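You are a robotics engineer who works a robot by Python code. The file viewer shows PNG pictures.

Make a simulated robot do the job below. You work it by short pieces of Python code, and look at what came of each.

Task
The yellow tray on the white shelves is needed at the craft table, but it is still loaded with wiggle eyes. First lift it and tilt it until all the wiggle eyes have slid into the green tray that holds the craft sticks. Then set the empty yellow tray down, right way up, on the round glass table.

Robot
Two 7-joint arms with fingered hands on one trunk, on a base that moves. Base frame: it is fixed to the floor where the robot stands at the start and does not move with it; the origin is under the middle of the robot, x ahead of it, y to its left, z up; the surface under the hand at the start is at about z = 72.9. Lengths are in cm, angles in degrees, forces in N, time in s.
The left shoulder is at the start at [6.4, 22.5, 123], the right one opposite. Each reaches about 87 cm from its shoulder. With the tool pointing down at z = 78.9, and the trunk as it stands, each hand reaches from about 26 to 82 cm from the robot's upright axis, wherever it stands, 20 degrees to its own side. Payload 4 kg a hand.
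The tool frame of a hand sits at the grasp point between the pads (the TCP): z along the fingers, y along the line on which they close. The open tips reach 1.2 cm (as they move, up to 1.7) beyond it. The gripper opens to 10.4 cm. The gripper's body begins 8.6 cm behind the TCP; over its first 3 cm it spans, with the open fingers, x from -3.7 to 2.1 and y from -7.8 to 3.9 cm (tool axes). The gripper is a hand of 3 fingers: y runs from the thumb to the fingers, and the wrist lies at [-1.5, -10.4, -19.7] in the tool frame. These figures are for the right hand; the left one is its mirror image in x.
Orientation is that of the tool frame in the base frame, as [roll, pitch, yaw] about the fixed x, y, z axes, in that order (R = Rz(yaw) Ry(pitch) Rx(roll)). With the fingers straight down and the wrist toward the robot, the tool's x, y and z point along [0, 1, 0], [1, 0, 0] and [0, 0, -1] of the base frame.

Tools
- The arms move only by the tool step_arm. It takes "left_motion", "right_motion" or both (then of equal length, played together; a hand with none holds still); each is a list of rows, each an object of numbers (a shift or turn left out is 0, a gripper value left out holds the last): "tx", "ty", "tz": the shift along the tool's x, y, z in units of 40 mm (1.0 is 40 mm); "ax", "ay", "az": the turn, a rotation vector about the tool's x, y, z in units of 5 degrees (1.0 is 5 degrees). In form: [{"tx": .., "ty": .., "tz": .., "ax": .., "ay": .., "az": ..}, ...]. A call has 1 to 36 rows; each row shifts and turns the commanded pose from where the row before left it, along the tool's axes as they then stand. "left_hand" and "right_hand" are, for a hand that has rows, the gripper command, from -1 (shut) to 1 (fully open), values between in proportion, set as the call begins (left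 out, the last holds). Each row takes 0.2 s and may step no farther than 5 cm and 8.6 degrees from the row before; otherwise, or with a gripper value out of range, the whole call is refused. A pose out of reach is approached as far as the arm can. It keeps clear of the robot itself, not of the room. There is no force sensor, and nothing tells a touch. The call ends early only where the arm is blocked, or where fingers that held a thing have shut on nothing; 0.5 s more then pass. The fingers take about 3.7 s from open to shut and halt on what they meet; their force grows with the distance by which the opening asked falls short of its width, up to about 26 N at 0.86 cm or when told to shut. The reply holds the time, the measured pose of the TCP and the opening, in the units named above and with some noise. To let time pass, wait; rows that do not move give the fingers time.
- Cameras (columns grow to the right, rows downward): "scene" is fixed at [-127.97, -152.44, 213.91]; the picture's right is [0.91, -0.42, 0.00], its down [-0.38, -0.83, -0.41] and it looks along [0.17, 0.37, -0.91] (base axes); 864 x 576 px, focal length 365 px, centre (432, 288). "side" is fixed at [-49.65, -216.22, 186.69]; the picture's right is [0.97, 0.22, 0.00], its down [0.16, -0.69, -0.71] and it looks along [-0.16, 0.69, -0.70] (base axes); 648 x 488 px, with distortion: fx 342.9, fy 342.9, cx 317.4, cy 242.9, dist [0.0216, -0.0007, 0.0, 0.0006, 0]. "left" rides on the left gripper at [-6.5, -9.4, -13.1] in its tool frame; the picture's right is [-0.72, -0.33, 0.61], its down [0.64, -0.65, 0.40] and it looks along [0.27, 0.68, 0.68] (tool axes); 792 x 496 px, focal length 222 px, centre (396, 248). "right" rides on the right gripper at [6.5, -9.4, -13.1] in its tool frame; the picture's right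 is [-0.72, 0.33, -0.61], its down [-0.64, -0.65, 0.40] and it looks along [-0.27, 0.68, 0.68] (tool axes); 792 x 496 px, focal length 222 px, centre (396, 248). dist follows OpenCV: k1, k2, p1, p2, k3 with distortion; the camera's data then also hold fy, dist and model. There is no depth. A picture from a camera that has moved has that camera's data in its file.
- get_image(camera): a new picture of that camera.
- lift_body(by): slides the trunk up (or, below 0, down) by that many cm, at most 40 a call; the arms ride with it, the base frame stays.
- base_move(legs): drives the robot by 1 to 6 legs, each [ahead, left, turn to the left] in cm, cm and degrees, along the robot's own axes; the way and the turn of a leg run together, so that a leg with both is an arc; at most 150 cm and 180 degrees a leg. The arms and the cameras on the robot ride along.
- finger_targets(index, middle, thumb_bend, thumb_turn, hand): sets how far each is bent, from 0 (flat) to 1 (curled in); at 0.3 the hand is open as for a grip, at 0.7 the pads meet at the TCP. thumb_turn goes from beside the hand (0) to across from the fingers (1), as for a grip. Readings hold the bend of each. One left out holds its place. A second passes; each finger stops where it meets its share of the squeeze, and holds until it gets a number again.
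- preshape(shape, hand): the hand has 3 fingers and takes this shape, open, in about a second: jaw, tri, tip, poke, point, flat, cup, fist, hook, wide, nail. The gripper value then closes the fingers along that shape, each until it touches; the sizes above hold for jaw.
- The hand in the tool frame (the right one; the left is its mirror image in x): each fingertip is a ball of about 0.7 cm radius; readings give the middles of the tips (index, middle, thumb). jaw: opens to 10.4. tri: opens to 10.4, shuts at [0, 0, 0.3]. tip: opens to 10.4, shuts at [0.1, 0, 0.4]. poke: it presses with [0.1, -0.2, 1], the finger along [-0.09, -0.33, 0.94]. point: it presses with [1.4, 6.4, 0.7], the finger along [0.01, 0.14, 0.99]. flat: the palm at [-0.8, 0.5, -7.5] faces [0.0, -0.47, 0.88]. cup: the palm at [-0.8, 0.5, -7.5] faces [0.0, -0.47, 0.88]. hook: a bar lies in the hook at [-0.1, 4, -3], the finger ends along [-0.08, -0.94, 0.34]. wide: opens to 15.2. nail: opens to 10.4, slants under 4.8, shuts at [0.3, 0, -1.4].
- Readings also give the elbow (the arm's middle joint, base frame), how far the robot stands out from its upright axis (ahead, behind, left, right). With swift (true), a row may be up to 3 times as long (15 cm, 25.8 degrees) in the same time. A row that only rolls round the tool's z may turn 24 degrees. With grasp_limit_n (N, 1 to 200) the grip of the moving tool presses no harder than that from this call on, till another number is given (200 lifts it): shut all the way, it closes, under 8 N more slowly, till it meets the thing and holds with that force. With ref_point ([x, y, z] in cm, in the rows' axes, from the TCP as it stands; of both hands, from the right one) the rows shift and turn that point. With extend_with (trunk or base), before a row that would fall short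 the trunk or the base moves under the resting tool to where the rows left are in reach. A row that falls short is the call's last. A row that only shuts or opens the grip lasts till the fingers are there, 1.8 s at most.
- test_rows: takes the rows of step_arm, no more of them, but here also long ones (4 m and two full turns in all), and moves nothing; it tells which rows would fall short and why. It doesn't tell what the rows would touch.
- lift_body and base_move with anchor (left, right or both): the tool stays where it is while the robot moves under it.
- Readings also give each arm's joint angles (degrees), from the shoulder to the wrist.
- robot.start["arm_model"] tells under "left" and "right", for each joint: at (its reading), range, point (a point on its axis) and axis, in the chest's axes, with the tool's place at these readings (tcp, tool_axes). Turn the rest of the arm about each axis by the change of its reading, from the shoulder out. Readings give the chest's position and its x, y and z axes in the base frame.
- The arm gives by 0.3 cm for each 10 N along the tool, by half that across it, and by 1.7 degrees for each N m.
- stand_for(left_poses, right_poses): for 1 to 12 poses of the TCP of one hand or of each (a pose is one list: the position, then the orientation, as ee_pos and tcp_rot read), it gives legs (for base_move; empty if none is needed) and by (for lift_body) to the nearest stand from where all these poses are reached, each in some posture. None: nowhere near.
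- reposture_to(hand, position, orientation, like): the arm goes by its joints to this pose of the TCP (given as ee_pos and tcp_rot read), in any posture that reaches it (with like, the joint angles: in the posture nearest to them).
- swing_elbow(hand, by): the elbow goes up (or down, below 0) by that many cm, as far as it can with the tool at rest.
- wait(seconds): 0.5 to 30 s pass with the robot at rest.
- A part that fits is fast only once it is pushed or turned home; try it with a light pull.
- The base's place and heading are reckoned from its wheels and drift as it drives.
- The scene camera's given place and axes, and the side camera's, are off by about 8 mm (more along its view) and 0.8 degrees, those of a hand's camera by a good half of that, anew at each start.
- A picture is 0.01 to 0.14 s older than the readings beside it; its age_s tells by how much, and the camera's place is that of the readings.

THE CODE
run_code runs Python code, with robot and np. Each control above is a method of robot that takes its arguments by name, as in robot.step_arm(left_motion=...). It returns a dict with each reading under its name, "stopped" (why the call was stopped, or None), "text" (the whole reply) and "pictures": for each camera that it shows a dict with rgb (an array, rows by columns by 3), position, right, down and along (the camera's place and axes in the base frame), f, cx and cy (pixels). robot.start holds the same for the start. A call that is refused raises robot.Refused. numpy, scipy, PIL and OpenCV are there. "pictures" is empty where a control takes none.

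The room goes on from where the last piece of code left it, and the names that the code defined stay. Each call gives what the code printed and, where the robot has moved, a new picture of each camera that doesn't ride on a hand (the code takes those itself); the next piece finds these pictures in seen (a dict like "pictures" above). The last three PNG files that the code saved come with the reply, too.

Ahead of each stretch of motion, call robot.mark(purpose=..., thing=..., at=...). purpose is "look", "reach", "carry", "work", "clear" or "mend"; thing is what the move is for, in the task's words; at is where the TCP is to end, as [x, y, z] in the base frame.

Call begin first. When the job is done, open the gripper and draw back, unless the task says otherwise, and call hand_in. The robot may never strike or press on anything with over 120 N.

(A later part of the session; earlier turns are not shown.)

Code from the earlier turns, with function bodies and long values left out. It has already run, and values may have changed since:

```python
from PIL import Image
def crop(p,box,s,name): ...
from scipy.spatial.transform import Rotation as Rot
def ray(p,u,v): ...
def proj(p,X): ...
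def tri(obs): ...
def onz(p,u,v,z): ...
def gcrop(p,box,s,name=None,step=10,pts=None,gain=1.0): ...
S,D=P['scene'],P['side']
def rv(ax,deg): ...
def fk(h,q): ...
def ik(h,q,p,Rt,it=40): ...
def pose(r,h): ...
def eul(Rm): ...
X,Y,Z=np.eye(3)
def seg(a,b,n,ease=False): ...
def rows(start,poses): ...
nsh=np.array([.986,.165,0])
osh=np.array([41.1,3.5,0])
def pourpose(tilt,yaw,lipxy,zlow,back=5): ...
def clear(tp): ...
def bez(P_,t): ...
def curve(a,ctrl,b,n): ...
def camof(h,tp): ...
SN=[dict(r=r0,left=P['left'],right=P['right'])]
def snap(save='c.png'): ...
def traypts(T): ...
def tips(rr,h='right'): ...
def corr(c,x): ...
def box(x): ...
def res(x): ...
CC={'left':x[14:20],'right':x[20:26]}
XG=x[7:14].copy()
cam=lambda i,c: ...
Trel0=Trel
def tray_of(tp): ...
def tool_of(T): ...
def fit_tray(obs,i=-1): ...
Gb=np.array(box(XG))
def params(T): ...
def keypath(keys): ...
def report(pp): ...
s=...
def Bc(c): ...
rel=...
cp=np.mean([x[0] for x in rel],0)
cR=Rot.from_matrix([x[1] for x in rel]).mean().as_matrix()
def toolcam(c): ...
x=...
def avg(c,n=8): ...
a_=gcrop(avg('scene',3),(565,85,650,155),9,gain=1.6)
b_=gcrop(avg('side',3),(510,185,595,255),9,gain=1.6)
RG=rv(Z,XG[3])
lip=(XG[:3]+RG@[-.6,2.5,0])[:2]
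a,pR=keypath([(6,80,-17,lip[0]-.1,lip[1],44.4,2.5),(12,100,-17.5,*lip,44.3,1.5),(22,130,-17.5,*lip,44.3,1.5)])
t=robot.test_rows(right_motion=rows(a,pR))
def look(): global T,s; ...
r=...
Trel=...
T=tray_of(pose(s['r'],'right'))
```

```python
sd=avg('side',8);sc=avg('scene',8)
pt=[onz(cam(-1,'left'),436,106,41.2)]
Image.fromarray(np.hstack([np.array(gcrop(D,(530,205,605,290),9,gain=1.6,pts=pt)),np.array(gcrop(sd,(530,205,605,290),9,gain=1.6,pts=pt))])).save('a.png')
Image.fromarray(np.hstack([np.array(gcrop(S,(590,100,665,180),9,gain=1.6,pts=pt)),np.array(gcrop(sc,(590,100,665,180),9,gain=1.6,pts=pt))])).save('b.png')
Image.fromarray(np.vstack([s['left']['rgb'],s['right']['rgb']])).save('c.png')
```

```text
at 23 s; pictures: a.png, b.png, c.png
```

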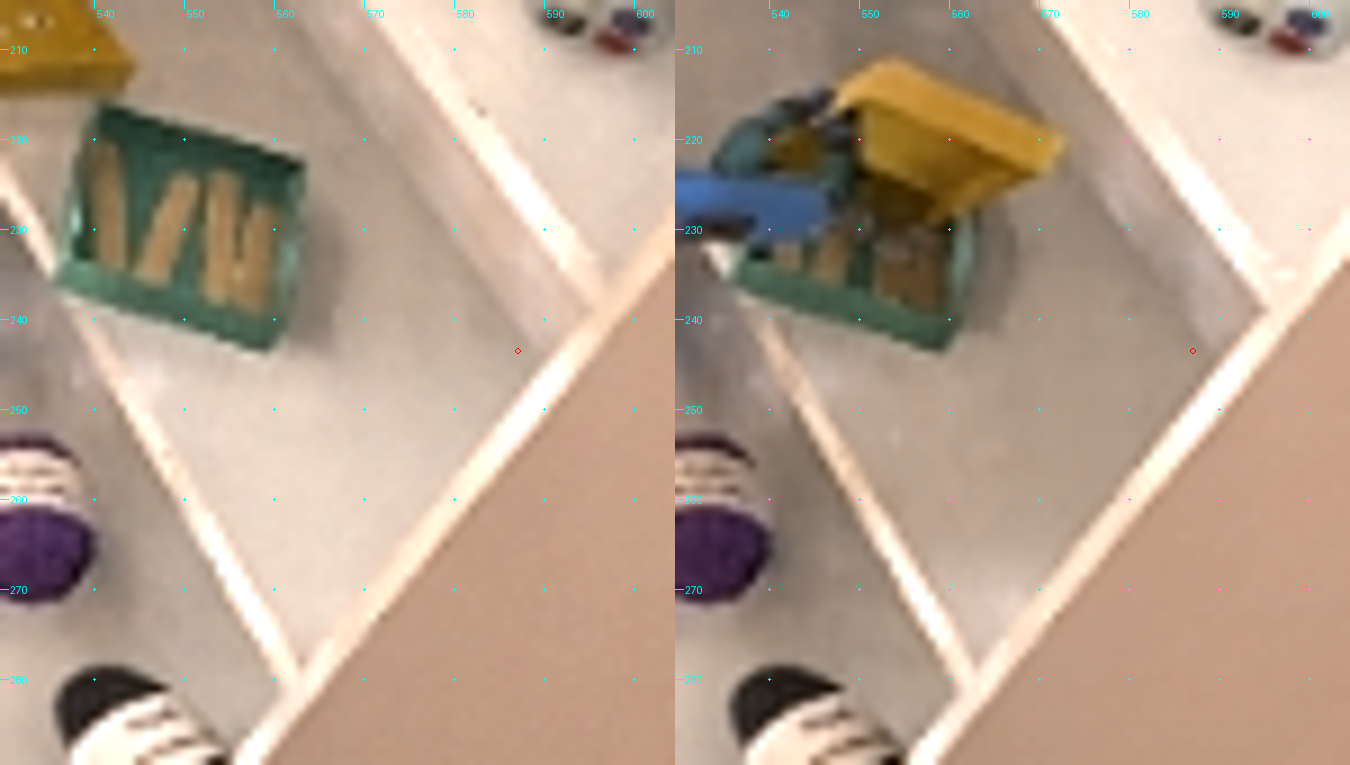

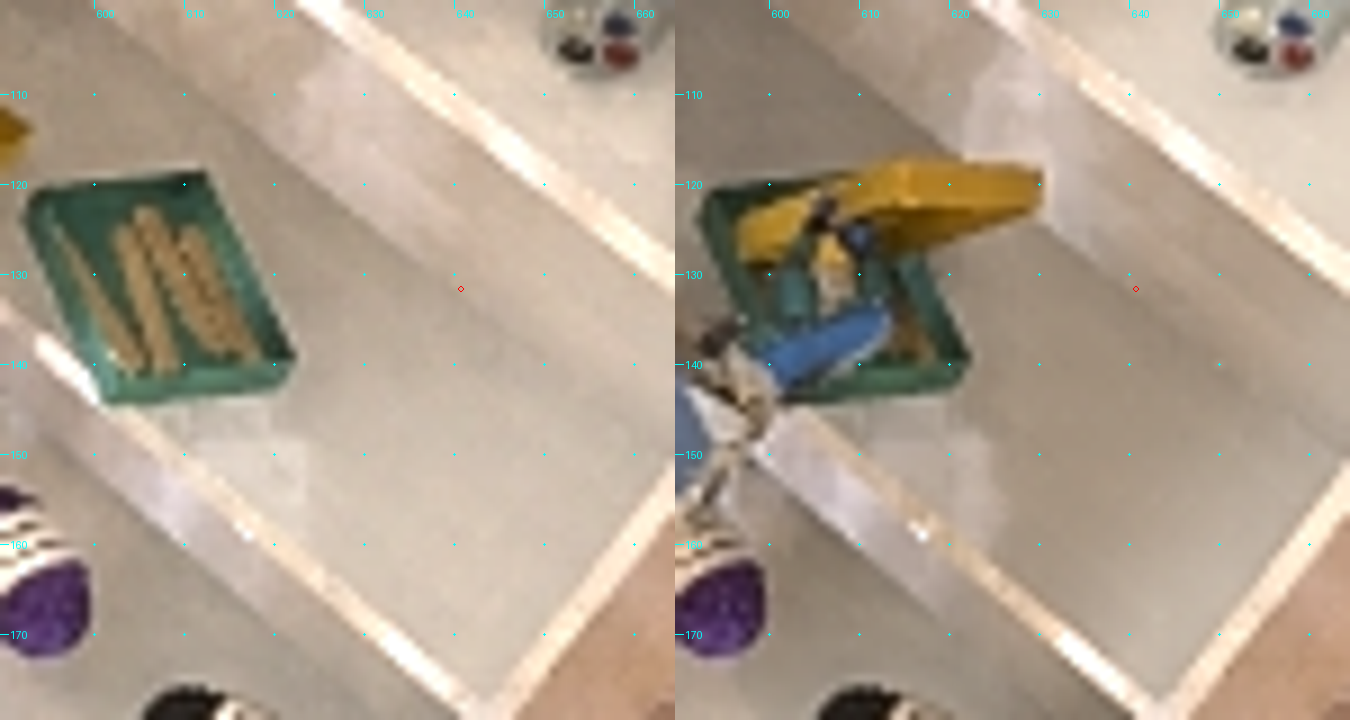

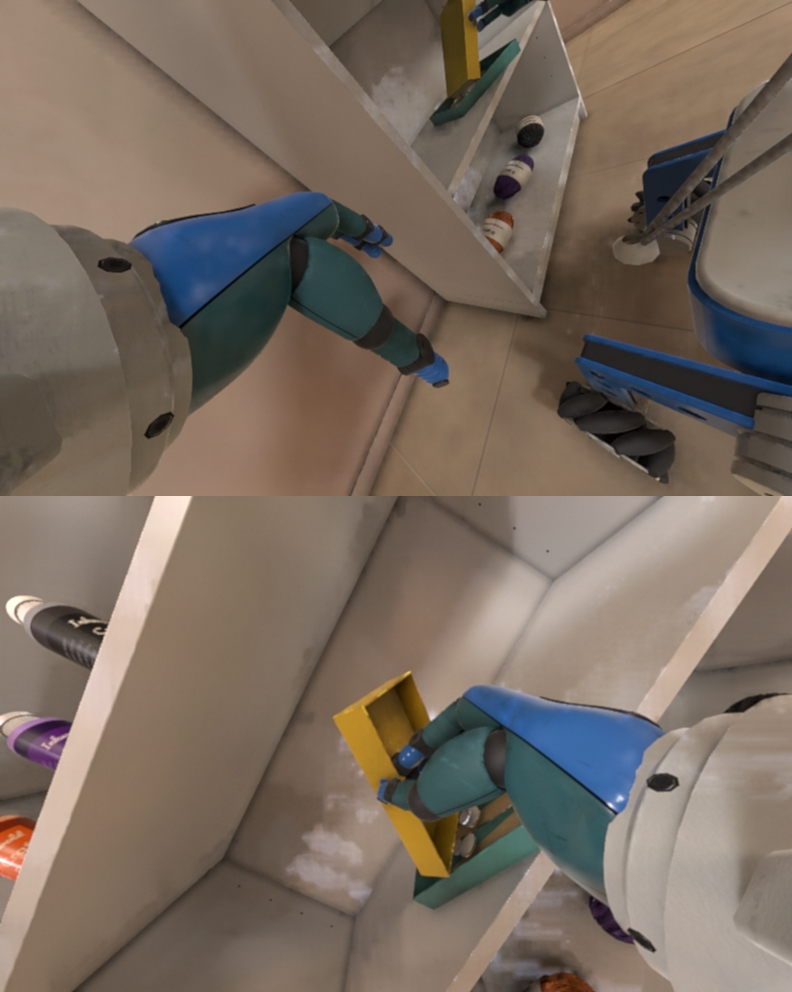

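```python
Trel_130=Trel
def relmk(x):
    Tn=Trel0;piv=np.array([0,-.2,.3]);Q=Tn[1]@Rot.from_rotvec(np.radians(x[:3])).as_matrix()@Tn[1].T
    return piv+Q@(Tn[0]-piv)+Tn[1]@np.array(x[3:]),Q@Tn[1]
Trel=relmk([0,12,-6.5,0,0,0]);Trel_lv=Trel
a=pose(r,'right')
Rend=rv(Z,3)@rv(Y,3)@Trel[1].T
b=(np.array([32,-31,46.]),Rend)
k1=(a[0]+[0,0,2.6],a[1])
pR=[(a[0]+[0,0,.7],a[1]),(a[0]+[0,0,1.7],a[1]),k1]+curve(k1,[k1[0]+[0,2.5,4],(42,-27,57),(33,-30,52)],b,22)
q=r['right_joint angles'];ch=np.array(r['chest position'])
def edgepts(T):
    c=traypts(T);E=[(0,1),(1,2),(2,3),(3,0),(4,5),(5,6),(6,7),(7,4)]
    return np.array([c[i]+(c[j]-c[i])*t for i,j in E for t in np.linspace(0,1,9)])
for tp in pR:
    q,e=ik('right',q,tp[0]-ch,tp[1]);o=[]
    for Trel in(Trel_130,Trel_lv):
        C=edgepts(tray_of(tp));dep=(C-osh)@nsh;m=dep>-2.5
        o.append((round(C[m,2].min(),1) if m.any() else None,round(C[:,2].max(),1),round(dep.max(),1)))
    print(tp[0].round(1),round(eul(tray_of(tp)[1])[0]),np.array(o,float).ravel(),clear(tp),q.round(0),round(e,1))
print(robot.test_rows(right_motion=rows(a,pR))['text'])
print(max(np.linalg.norm([w['ax'],w['ay'],w['az']])*5 for w in rows(a,pR)))
for aa,bb in [((413,371),(267,247)),((413,371),(197,291)),((415,424),(260,339)),((458,395),(267,247)),((458,395),(260,339)),((415,424),(197,291))]:
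    Xl,e=tri([(S,*aa),(D,*bb)]);print(Xl[:2],151-Xl[2],e)
```

```text
[ 48.7 -31.9  53.5] 129 [43.1 59.6 13.3 44.9 59.6 14.6] [16.6  4.3 35.9] [  2.  48. -47.  67.  45.  60. 107.] 0.0
[ 48.7 -31.9  54.5] 129 [44.1 60.6 13.3 45.9 60.6 14.6] [15.6  5.2 35.9] [  1.  49. -46.  70.  46.  59. 107.] 0.0
[ 48.7 -31.9  55.4] 129 [45.  61.5 13.3 46.8 61.5 14.6] [14.7  6.  35.9] [  0.  51. -46.  72.  47.  57. 106.] 0.0
[ 48.7 -31.6  55.8] 126 [45.2 62.  13.1 46.9 62.  14.5] [14.1  6.8 35.8] [ -1.  53. -45.  75.  47.  55. 103.] 0.0
[ 48.6 -31.3  56.2] 122 [45.4 62.5 12.9 47.  62.7 14.2] [13.3  7.8 35.6] [ -2.  55. -44.  79.  47.  52. 100.] 0.0
[ 48.4 -31.   56.5] 117 [45.6 63.1 12.5 47.  63.3 13.9] [12.5  8.9 35.3] [ -3.  57. -43.  82.  47.  48.  95.] 0.0
[ 48.1 -30.6  56.9] 112 [45.9 63.5 11.9 47.  63.8 13.4] [11.8 10.  35. ] [ -4.  59. -42.  87.  47.  44.  91.] 0.0
[ 47.5 -30.2  57.1] 106 [46.1 63.7 11.2 46.9 64.2 12.7] [10.9 11.1 34.6] [ -6.  62. -40.  91.  47.  39.  86.] 0.0
[ 46.9 -29.9  57.2] 100 [46.3 63.8 10.2 46.9 64.4 11.8] [10.  12.2 34.3] [ -9.  64. -38.  95.  48.  34.  80.] 0.0
[ 46.  -29.5  57.2] 93 [46.5 63.6  9.5 46.8 64.3 10.7] [ 9.3 12.9 33.9] [-12.  65. -34. 100.  49.  28.  73.] 0.0
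[ 45.  -29.3  57. ] 86 [46.5 63.5  8.8 46.5 64.2  9.4] [ 8.9 13.3 33.5] [-16.  66. -30. 104.  50.  22.  66.] 0.0
[ 43.8 -29.1  56.7] 79 [46.3 63.2  8.  46.1 63.9  8. ] [ 8.7 13.5 33.2] [-20.  65. -25. 108.  51.  15.  58.] 0.0
[ 42.6 -28.9  56.2] 72 [46.  62.8  7.  45.9 63.3  6.7] [ 8.8 13.7 32.9] [-25.  63. -19. 112.  50.   7.  50.] 0.0
[ 41.2 -28.9  55.6] 64 [45.9 62.2  5.9 45.7 62.4  5.6] [ 9.3 13.8 32.8] [-29.  58. -13. 116.  47.  -1.  43.] 0.0
[ 39.9 -29.   54.8] 57 [45.9 61.3  4.7 45.5 61.3  4.4] [10.  13.8 32.3] [-32.  53.  -9. 119.  42.  -9.  39.] 0.0
[ 38.5 -29.1  54. ] 50 [45.8 60.2  3.5 45.3 60.   3.2] [10.8 13.7 31.8] [-35.  49.  -7. 122.  35. -16.  35.] 0.0
[ 37.2 -29.3  53. ] 43 [46.  58.8  2.4 45.1 58.5  2. ] [11.8 13.6 31.4] [-37.  45.  -6. 125.  28. -21.  32.] 0.0
[ 36.  -29.5  52.1] 36 [47.1 57.4  1.2 45.  56.8  0.8] [12.9 13.4 31.1] [-38.  42.  -6. 126.  21. -25.  30.] 0.0
[ 34.9 -29.8  51.1] 29 [48.8 55.8  0.2 44.7 55.1 -0.2] [14.  13.3 30.9] [-39.  38.  -6. 128.  14. -29.  27.] 0.0
[ 34.  -30.1  50.1] 23 [49.6 54.2 -0.7 47.7 53.4 -1.2] [15.1 13.  30.7] [-40.  35.  -7. 128.   7. -31.  24.] 0.0
[ 33.3 -30.3  49.1] 17 [49.1 52.7 -1.4 48.6 51.7 -2. ] [16.2 12.8 30.6] [-40.  33.  -8. 128.   1. -34.  22.] 0.0
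[ 32.8 -30.5  48.2] 12 [48.6 51.1 -2.   nan 50.2 -2.6] [17.1 12.5 30.5] [-41.  30. -10. 128.  -5. -35.  19.] 0.0
[ 32.4 -30.7  47.3] 7 [47.2 49.7 -2.5  nan 48.9 -3.1] [17.9 12.2 30.3] [-41.  27. -11. 127. -11. -36.  18.] 0.0
[ 32.1 -30.9  46.6] 3 [ nan 48.5 -2.8  nan 47.7 -3.4] [18.5 11.9 30.1] [-41.  25. -12. 126. -16. -37.  16.] 0.0
[ 32. -31.  46.] 0 [ nan 48.1 -3.   nan 46.7 -3.5] [19.  11.6 29.8] [-40.  23. -13. 125. -20. -37.  15.] 0.0
every row is in reach
right fingertips at the last pose, as now bent (base frame): [[32.4, -30.7, 45.5], [32.3, -32.4, 46.3], [31.3, -31.3, 45.7]]
7.402656897371508
[-111.02 -113.98] 85.65 [array([ 17. , -27.7]), array([-26.1,   9.5])]
[-125.38 -124.85] 96.27000000000001 [array([-2.7, 15.4]), array([11.2, -8.6])]
[-118.94 -127.06] 153.19 [array([ 12.6, -22.1]), array([-22.3,   8.1])]
[-101.7 -132.6] 65.08 [array([ 17.9, -32. ]), array([-29.9,  11.3])]
[-102.65 -131.52] 132.14 [array([ 1.2, -4. ]), array([-3.4,  2.2])]
[-127.11 -137.4 ] 90.35 [array([ 3.1, -9. ]), array([-7.6,  3.7])]
at 23 s; pictures: scene, side
```

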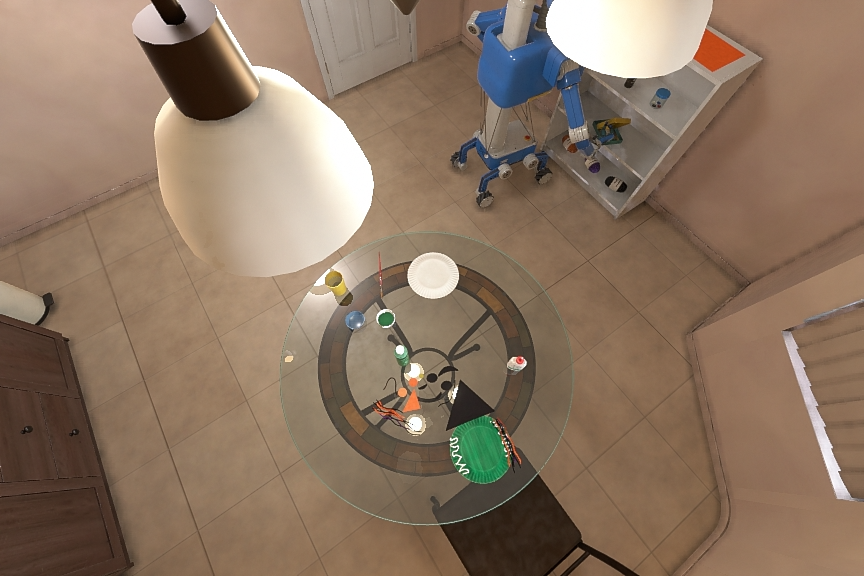

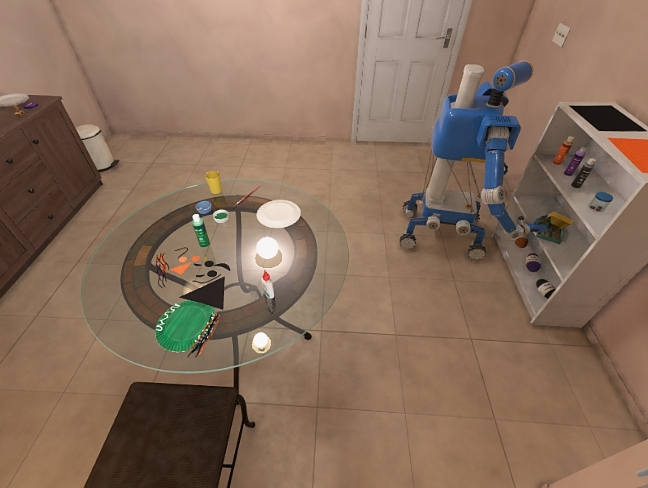

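```python
Trel=Trel_lv
b=(np.array([32,-31,47.5]),Rend)
k1=(a[0]+[0,0,2.8],a[1])
pR=[(a[0]+[0,0,.5],a[1]),(a[0]+[0,0,1.2],a[1]),(a[0]+[0,0,2.0],a[1]),k1]+curve(k1,[k1[0]+[0,2.5,4.3],(43,-27,58),(33,-30,53.5)],b,22)
t=robot.test_rows(right_motion=rows(a,pR));print(t['text'])
if 'every row is in reach' in t['text']:
    robot.mark(purpose='carry',thing='empty yellow tray',at=b[0].round(1).tolist())
    r=robot.step_arm(right_motion=rows(a,pR));print(r['text'])
    look()
```

```text
every row is in reach
right fingertips at the last pose, as now bent (base frame): [[32.4, -30.7, 47.1], [32.3, -32.3, 47.8], [31.3, -31.3, 47.2]]
time_s: 28.8
left_ee_pos: [28.98, 22.1, 46.99]
left_tcp_rot: [163.8, 0.1, 57.3]
left_finger_gap: 10.36
left_shape: jaw
left_bend: [0.3, 0.3, 0.3, 0.97]
left_fingertips: [[-0.54, 5.75, 0.2], [1.1, 5.87, 0.41], [0.0, -5.88, 0.24]]
left_joint angles: [-28.9, 63.3, -34.8, 124.5, -22.0, -12.9, 55.9]
left_elbow: [-3.31, 49.69, 80.84]
right_ee_pos: [31.96, -31.07, 47.69]
right_tcp_rot: [170.0, 22.5, 95.6]
right_finger_gap: 0.0
right_shape: jaw
right_bend: [0.71, 0.71, 0.69, 1.0]
right_fingertips: [[0.61, 0.17, 0.36], [-1.0, 0.35, 0.42], [-0.13, -0.78, 0.26]]
right_joint angles: [-40.3, 26.2, -13.2, 127.8, -19.6, -40.3, 16.8]
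right_elbow: [-12.46, -33.98, 71.71]
right joints allow a turn about the tool's z of: [30.0, -300.0]
trunk travel left (down, up): [-36.5, 57.5]
robot x, y, heading: [-0.31, 0.32, -0.1]
stands out: [35.9, 30.6, 57.9, 40.9]
chest position: [0.05, 0.11, 94.92]
chest axes: [[1.0, 0.0, -0.0003], [0.0, 1.0, -0.0005], [0.0003, 0.0005, 1.0]]
at 29 s; pictures: scene, side, a.png, b.png, c.png
```

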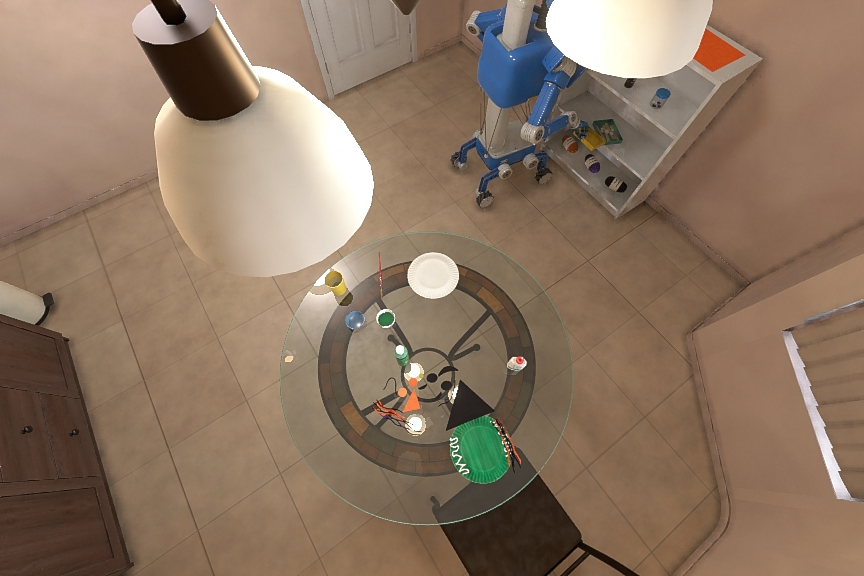

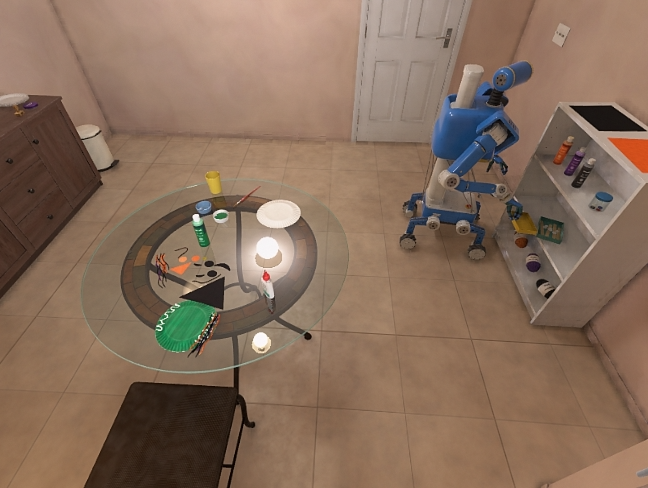

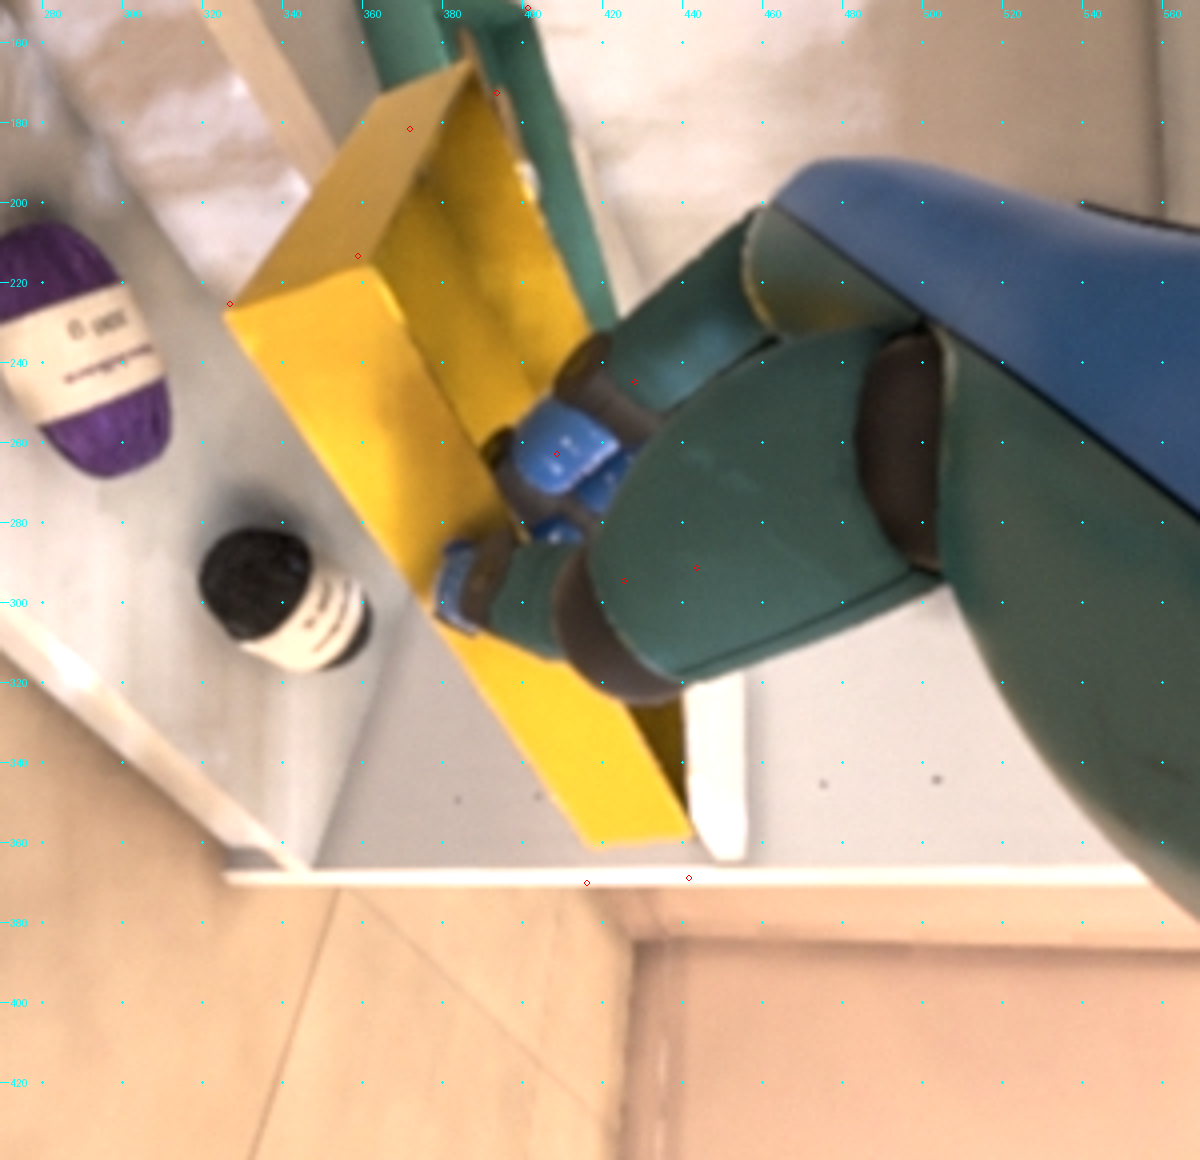

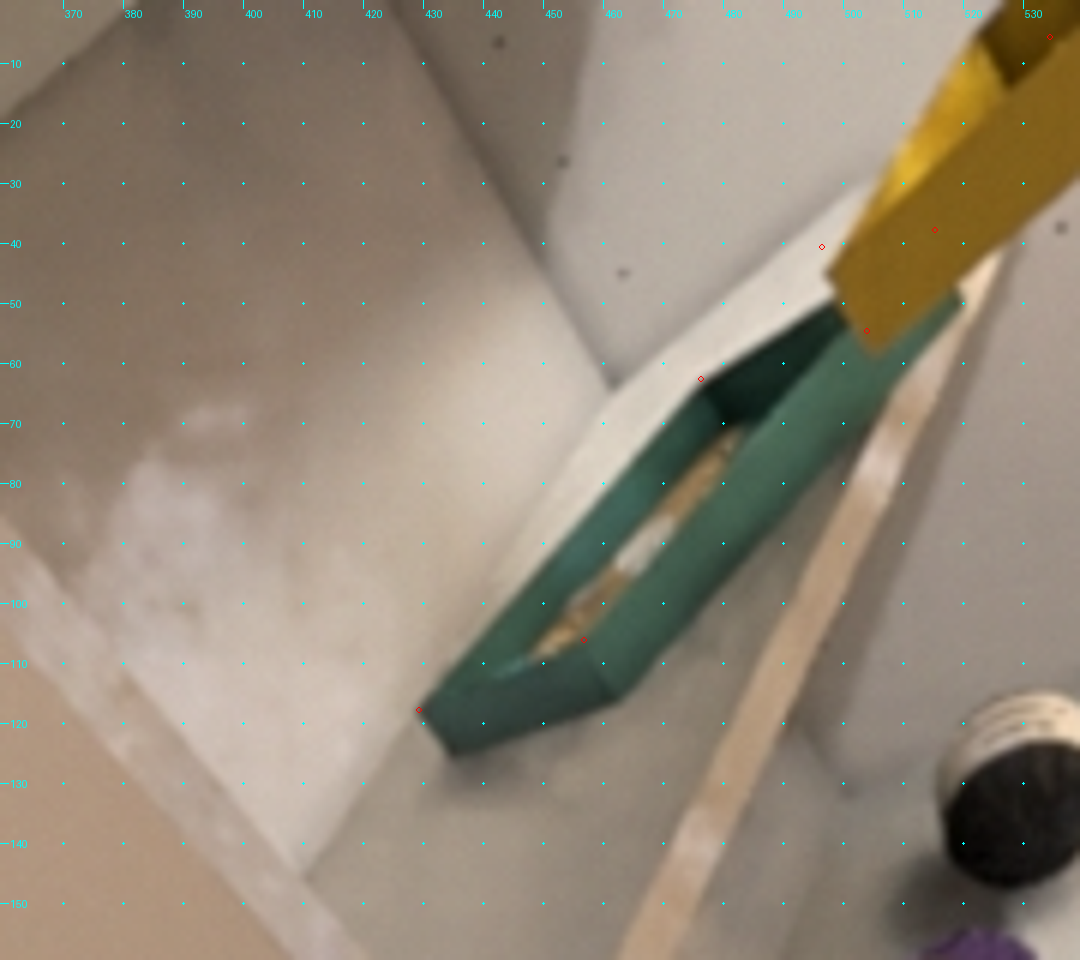

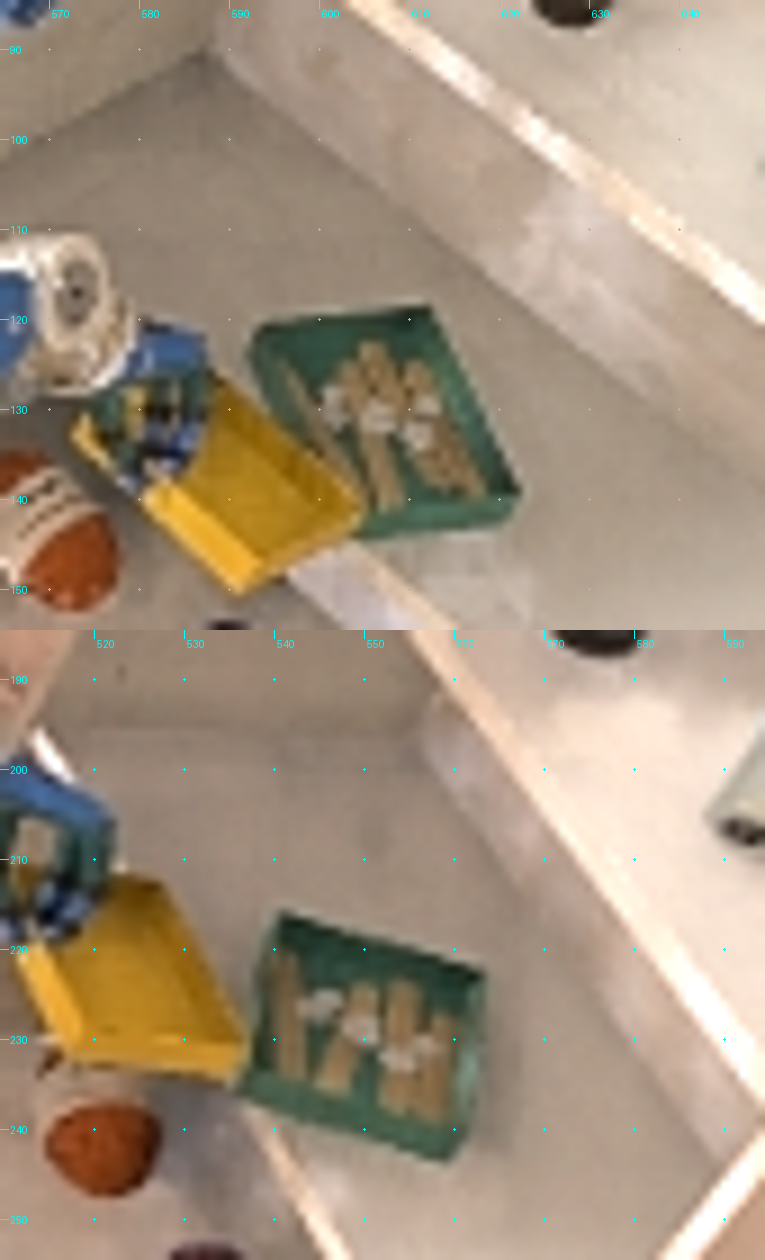

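```python
Trel=fit_tray([('right',0,387.3,163.7),('right',3,361.3,215.7),('right',7,325,228.7),('right',2,443.3,358.5),('right',6,417,361.3),('right',4,364,173.7),('left',0,497.3,45),('left',4,505.3,59.3)])
T=tray_of(pose(r,'right'));print([(T[1].T@(t-T[0])).round(2) for t in tips(r)])
print('depth',((np.array(traypts(T))-osh)@nsh).round(1))
for dz in(25,30,36):
    c=dict(cam(-1,'right'));c['position']=c['position']+[0,0,dz];print(dz,[proj(c,x).round(0) for x in Gb[:4]])
    c=dict(cam(-1,'left'));c['position']=c['position']+[0,0,dz];print(dz,[proj(c,x).round(0) for x in Gb[:4]])
Tt=(np.array([-77,-110,75.6]),rv(Z,-120));tp=tool_of(Tt);print(tp[0],eul(tp[1]))
print(robot.stand_for(right_poses=[list(map(float,np.r_[tp[0],eul(tp[1])]))])['text'])
```

```text
in hand [ 1.3  14.73 -1.23  0.15  0.04  0.14] rms 1.09 tray [ 37.22 -32.27  45.47] [0.7 5.5 8.3] zmin 44.85
[array([-4.92,  2.39,  1.19]), array([-4.86,  0.89,  1.81]), array([-5.92,  1.73,  1.32])]
depth [ -4.   -4.3 -15.  -14.6  -4.2  -4.6 -15.2 -14.9]
25 [array([307., 194.]), array([332., 268.]), array([291., 288.]), array([256., 193.])]
25 [array([477., 184.]), array([517., 138.]), array([556., 133.]), array([509., 187.])]
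30 [array([292., 200.]), array([317., 272.]), array([274., 292.]), array([240., 202.])]
30 [array([485., 194.]), array([524., 151.]), array([562., 148.]), array([517., 200.])]
36 [array([276., 207.]), array([300., 276.]), array([255., 295.]), array([222., 211.])]
36 [array([494., 206.]), array([531., 164.]), array([569., 164.]), array([525., 214.])]
[ -72.6869082  -106.46684628   77.30180946] [163.99476931  22.85610955 -34.99970778]
legs: [[-30.0, -37.5, 0.0]]
by: 0.0
at 29 s; pictures: scene, side
```

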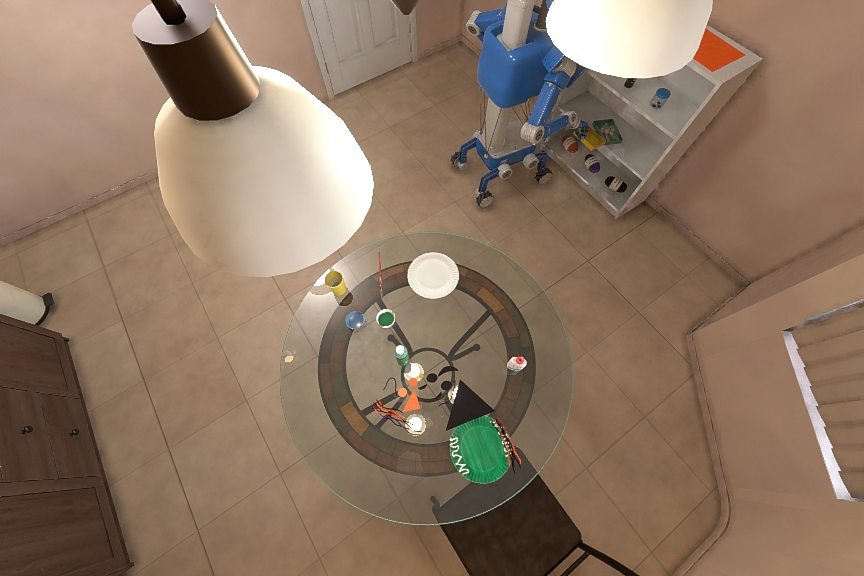

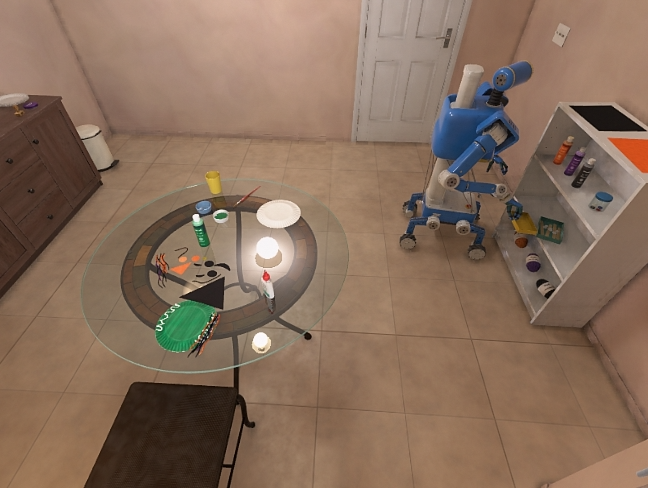

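```python
robot.mark(purpose='carry',thing='empty yellow tray to the round glass table',at=[-72.7,-106.5,77.3])
r=robot.lift_body(by=38);print(r['text'])
s=snap(None);T=tray_of(pose(r,'right'))
gcrop(corr(avg('right',4),CC['right']),(205,190,325,310),10,'a.png',gain=1.5,step=50)
gcrop(corr(avg('left',4),CC['left']),(480,150,580,230),12,'b.png',gain=1.6,step=50)
gcrop(cam(-1,'right'),(0,60,600,460),2.2,'c.png',gain=1.2,pts=traypts(T),step=40)
```

```text
time_s: 34.0
left_ee_pos: [28.9, 22.11, 84.84]
left_tcp_rot: [163.8, 0.1, 57.3]
left_finger_gap: 10.36
left_shape: jaw
left_bend: [0.3, 0.3, 0.3, 0.97]
left_fingertips: [[-0.54, 5.75, 0.2], [1.1, 5.87, 0.41], [0.0, -5.88, 0.24]]
left_joint angles: [-28.7, 63.4, -35.0, 124.5, -22.6, -13.0, 56.7]
left_elbow: [-3.24, 49.68, 119.12]
right_ee_pos: [32.09, -31.09, 85.74]
right_tcp_rot: [170.2, 22.4, 95.7]
right_finger_gap: 0.0
right_shape: jaw
right_bend: [0.71, 0.71, 0.69, 1.0]
right_fingertips: [[0.52, 0.25, 0.3], [-1.2, 0.1, 0.35], [-0.02, -0.88, 0.16]]
right_joint angles: [-40.2, 26.5, -13.3, 127.8, -19.6, -40.4, 17.3]
right_elbow: [-12.63, -34.55, 109.82]
trunk travel left (down, up): [-74.5, 19.5]
robot x, y, heading: [-0.31, 0.32, -0.1]
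stands out: [35.9, 30.6, 57.9, 41.1]
chest position: [0.06, 0.01, 132.82]
chest axes: [[1.0, 0.0, -0.0003], [0.0, 1.0, -0.0004], [0.0003, 0.0004, 1.0]]
at 34 s; pictures: scene, side, a.png, b.png, c.png
```

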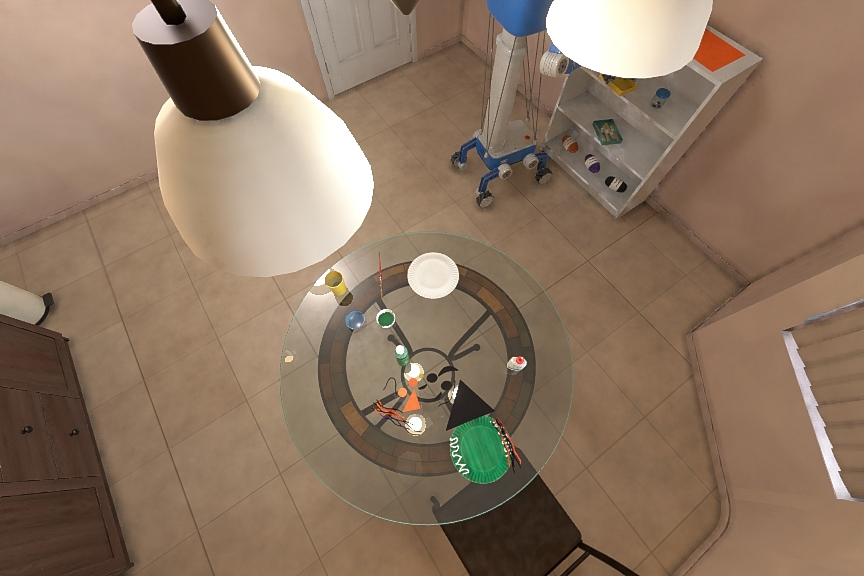

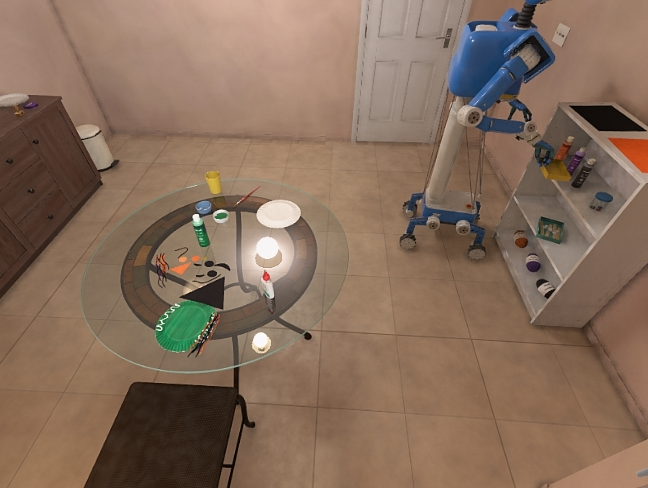

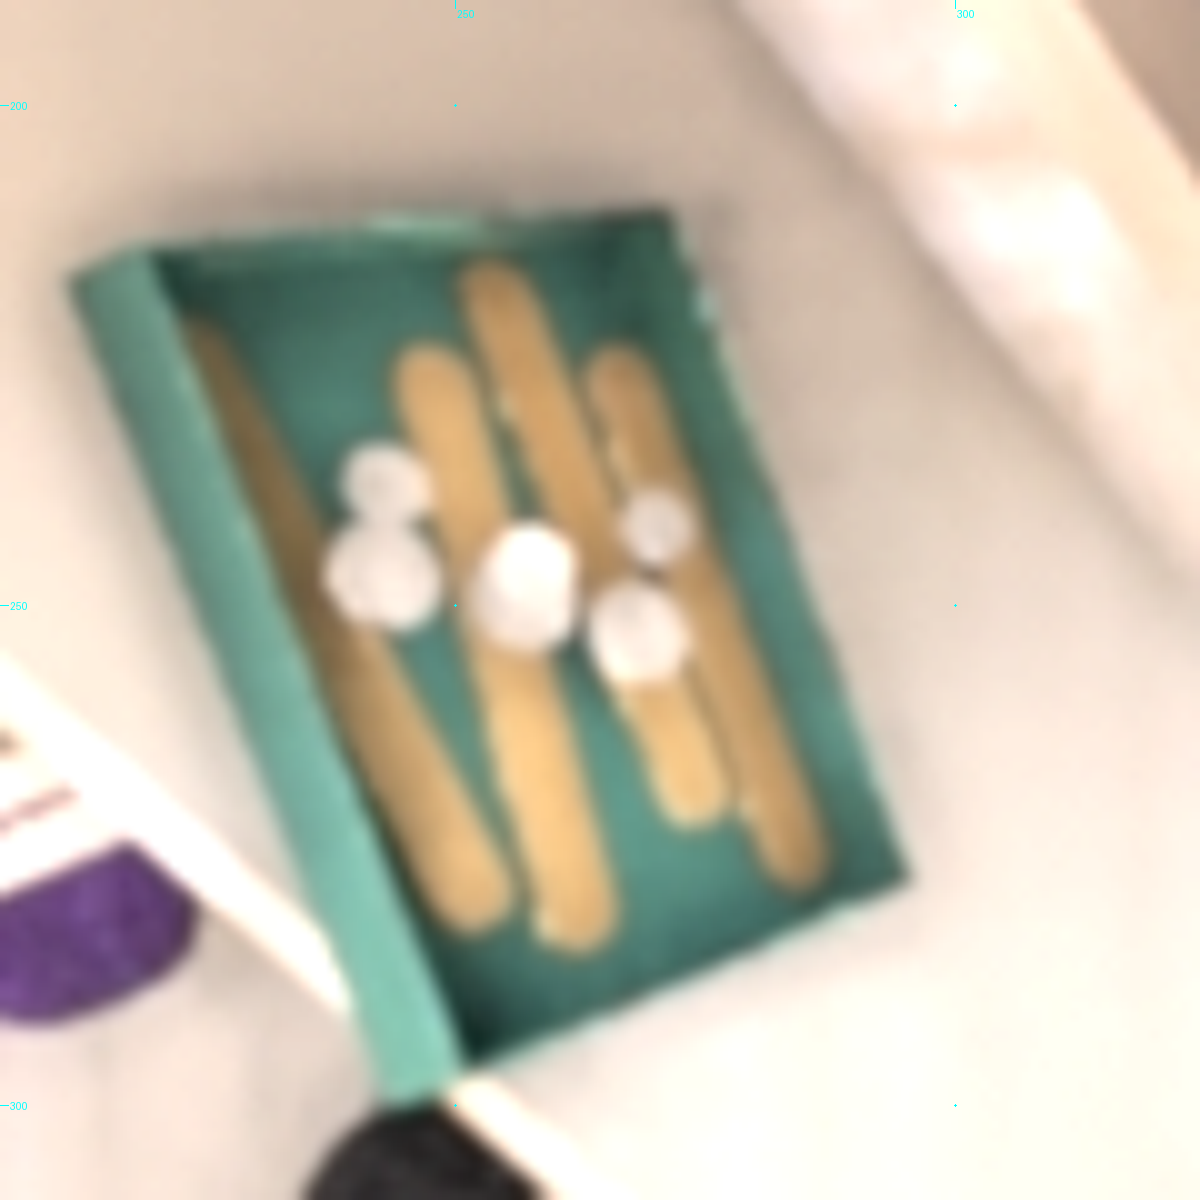

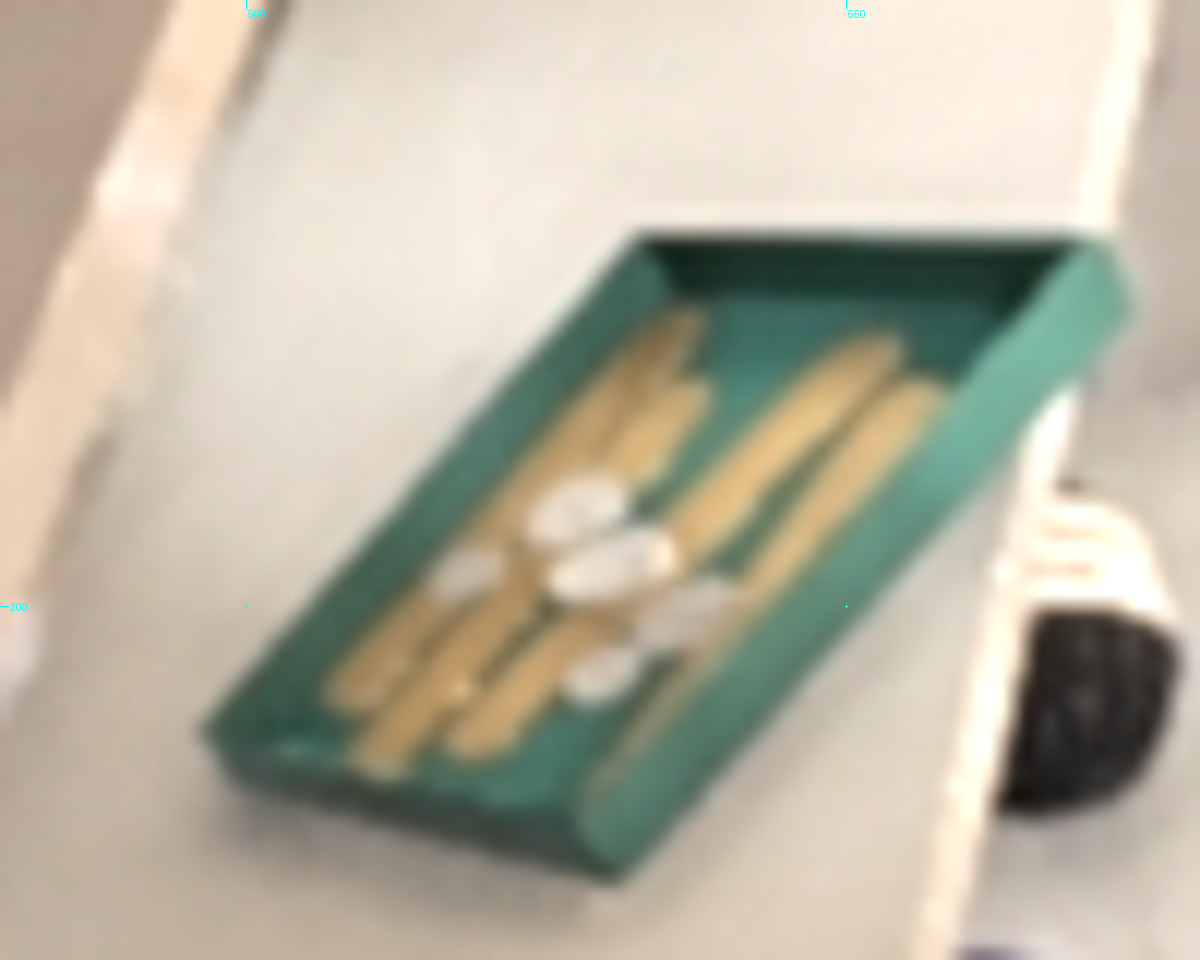

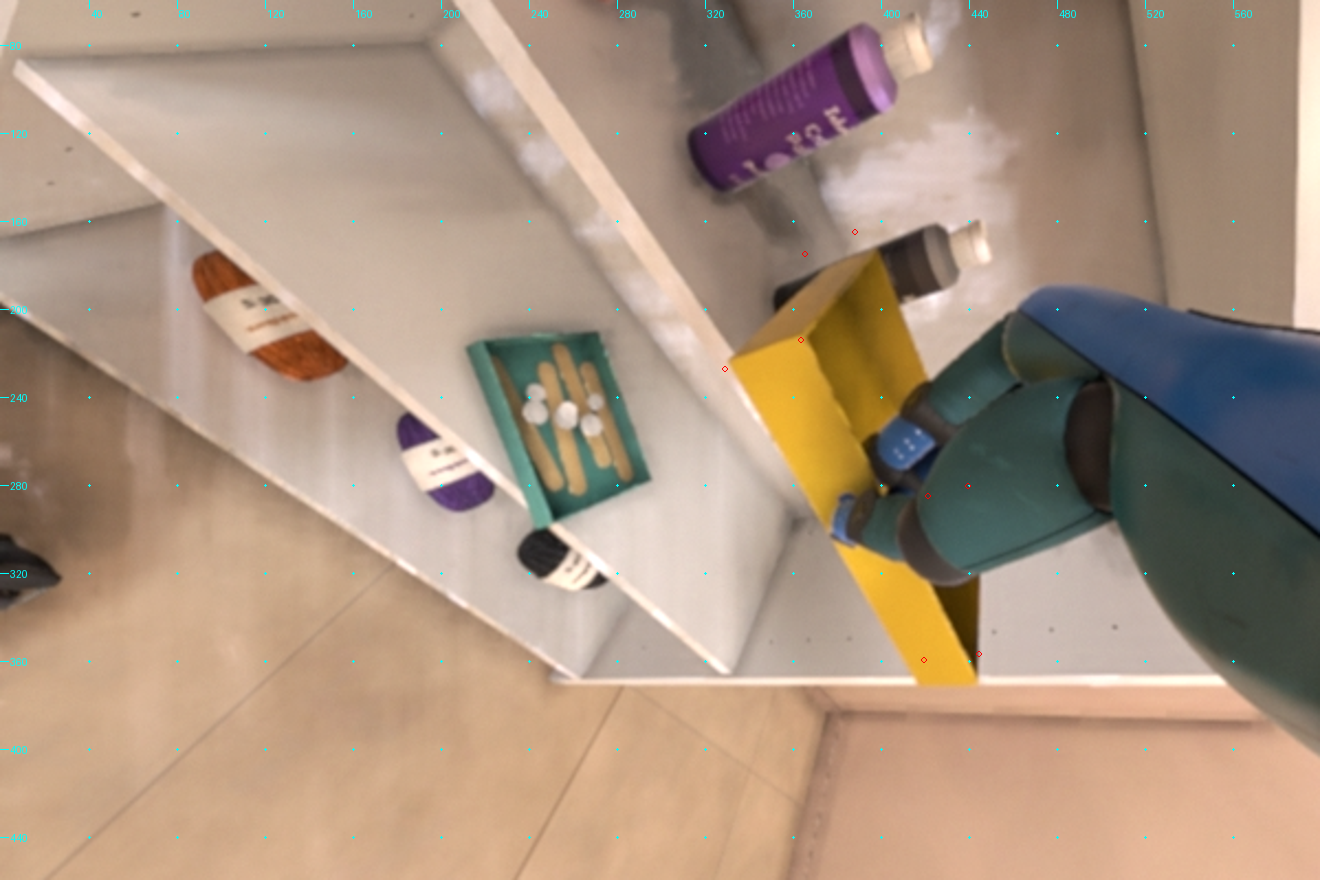

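```python
Trel=fit_tray([('right',0,397.7,172.5),('right',3,366.3,210.5),('right',7,331.5,222.7),('right',2,444.3,370.3),('right',6,417,371)])
T=tray_of(pose(r,'right'));print([(T[1].T@(t-T[0])).round(2) for t in tips(r)])
r=robot.base_move(legs=[[-22,-25,-30]]);print(r['stopped'],r['time_s'],r['robot x, y, heading'],r['right_fingertips'])
s=snap(None);T=tray_of(pose(r,'right'))
gcrop(cam(-1,'right'),(0,0,792,496),1.7,'c.png',gain=1.2,pts=traypts(T),step=40)
```

```text
in hand [ 1.03 12.29 -7.27 -0.08  0.09  0.19] rms 0.44 tray [ 37.03 -32.81  83.73] [0.9 3.3 2.3] zmin 83.29
[array([-4.68,  2.34,  1.28]), array([-4.76,  0.73,  1.89]), array([-5.79,  1.76,  1.38])]
None 36.9 [-27.76, -18.48, -29.9] [[0.52, 0.25, 0.3], [-1.21, 0.26, 0.34], [-0.02, -0.88, 0.16]]
at 37 s; pictures: scene, side, c.png
```

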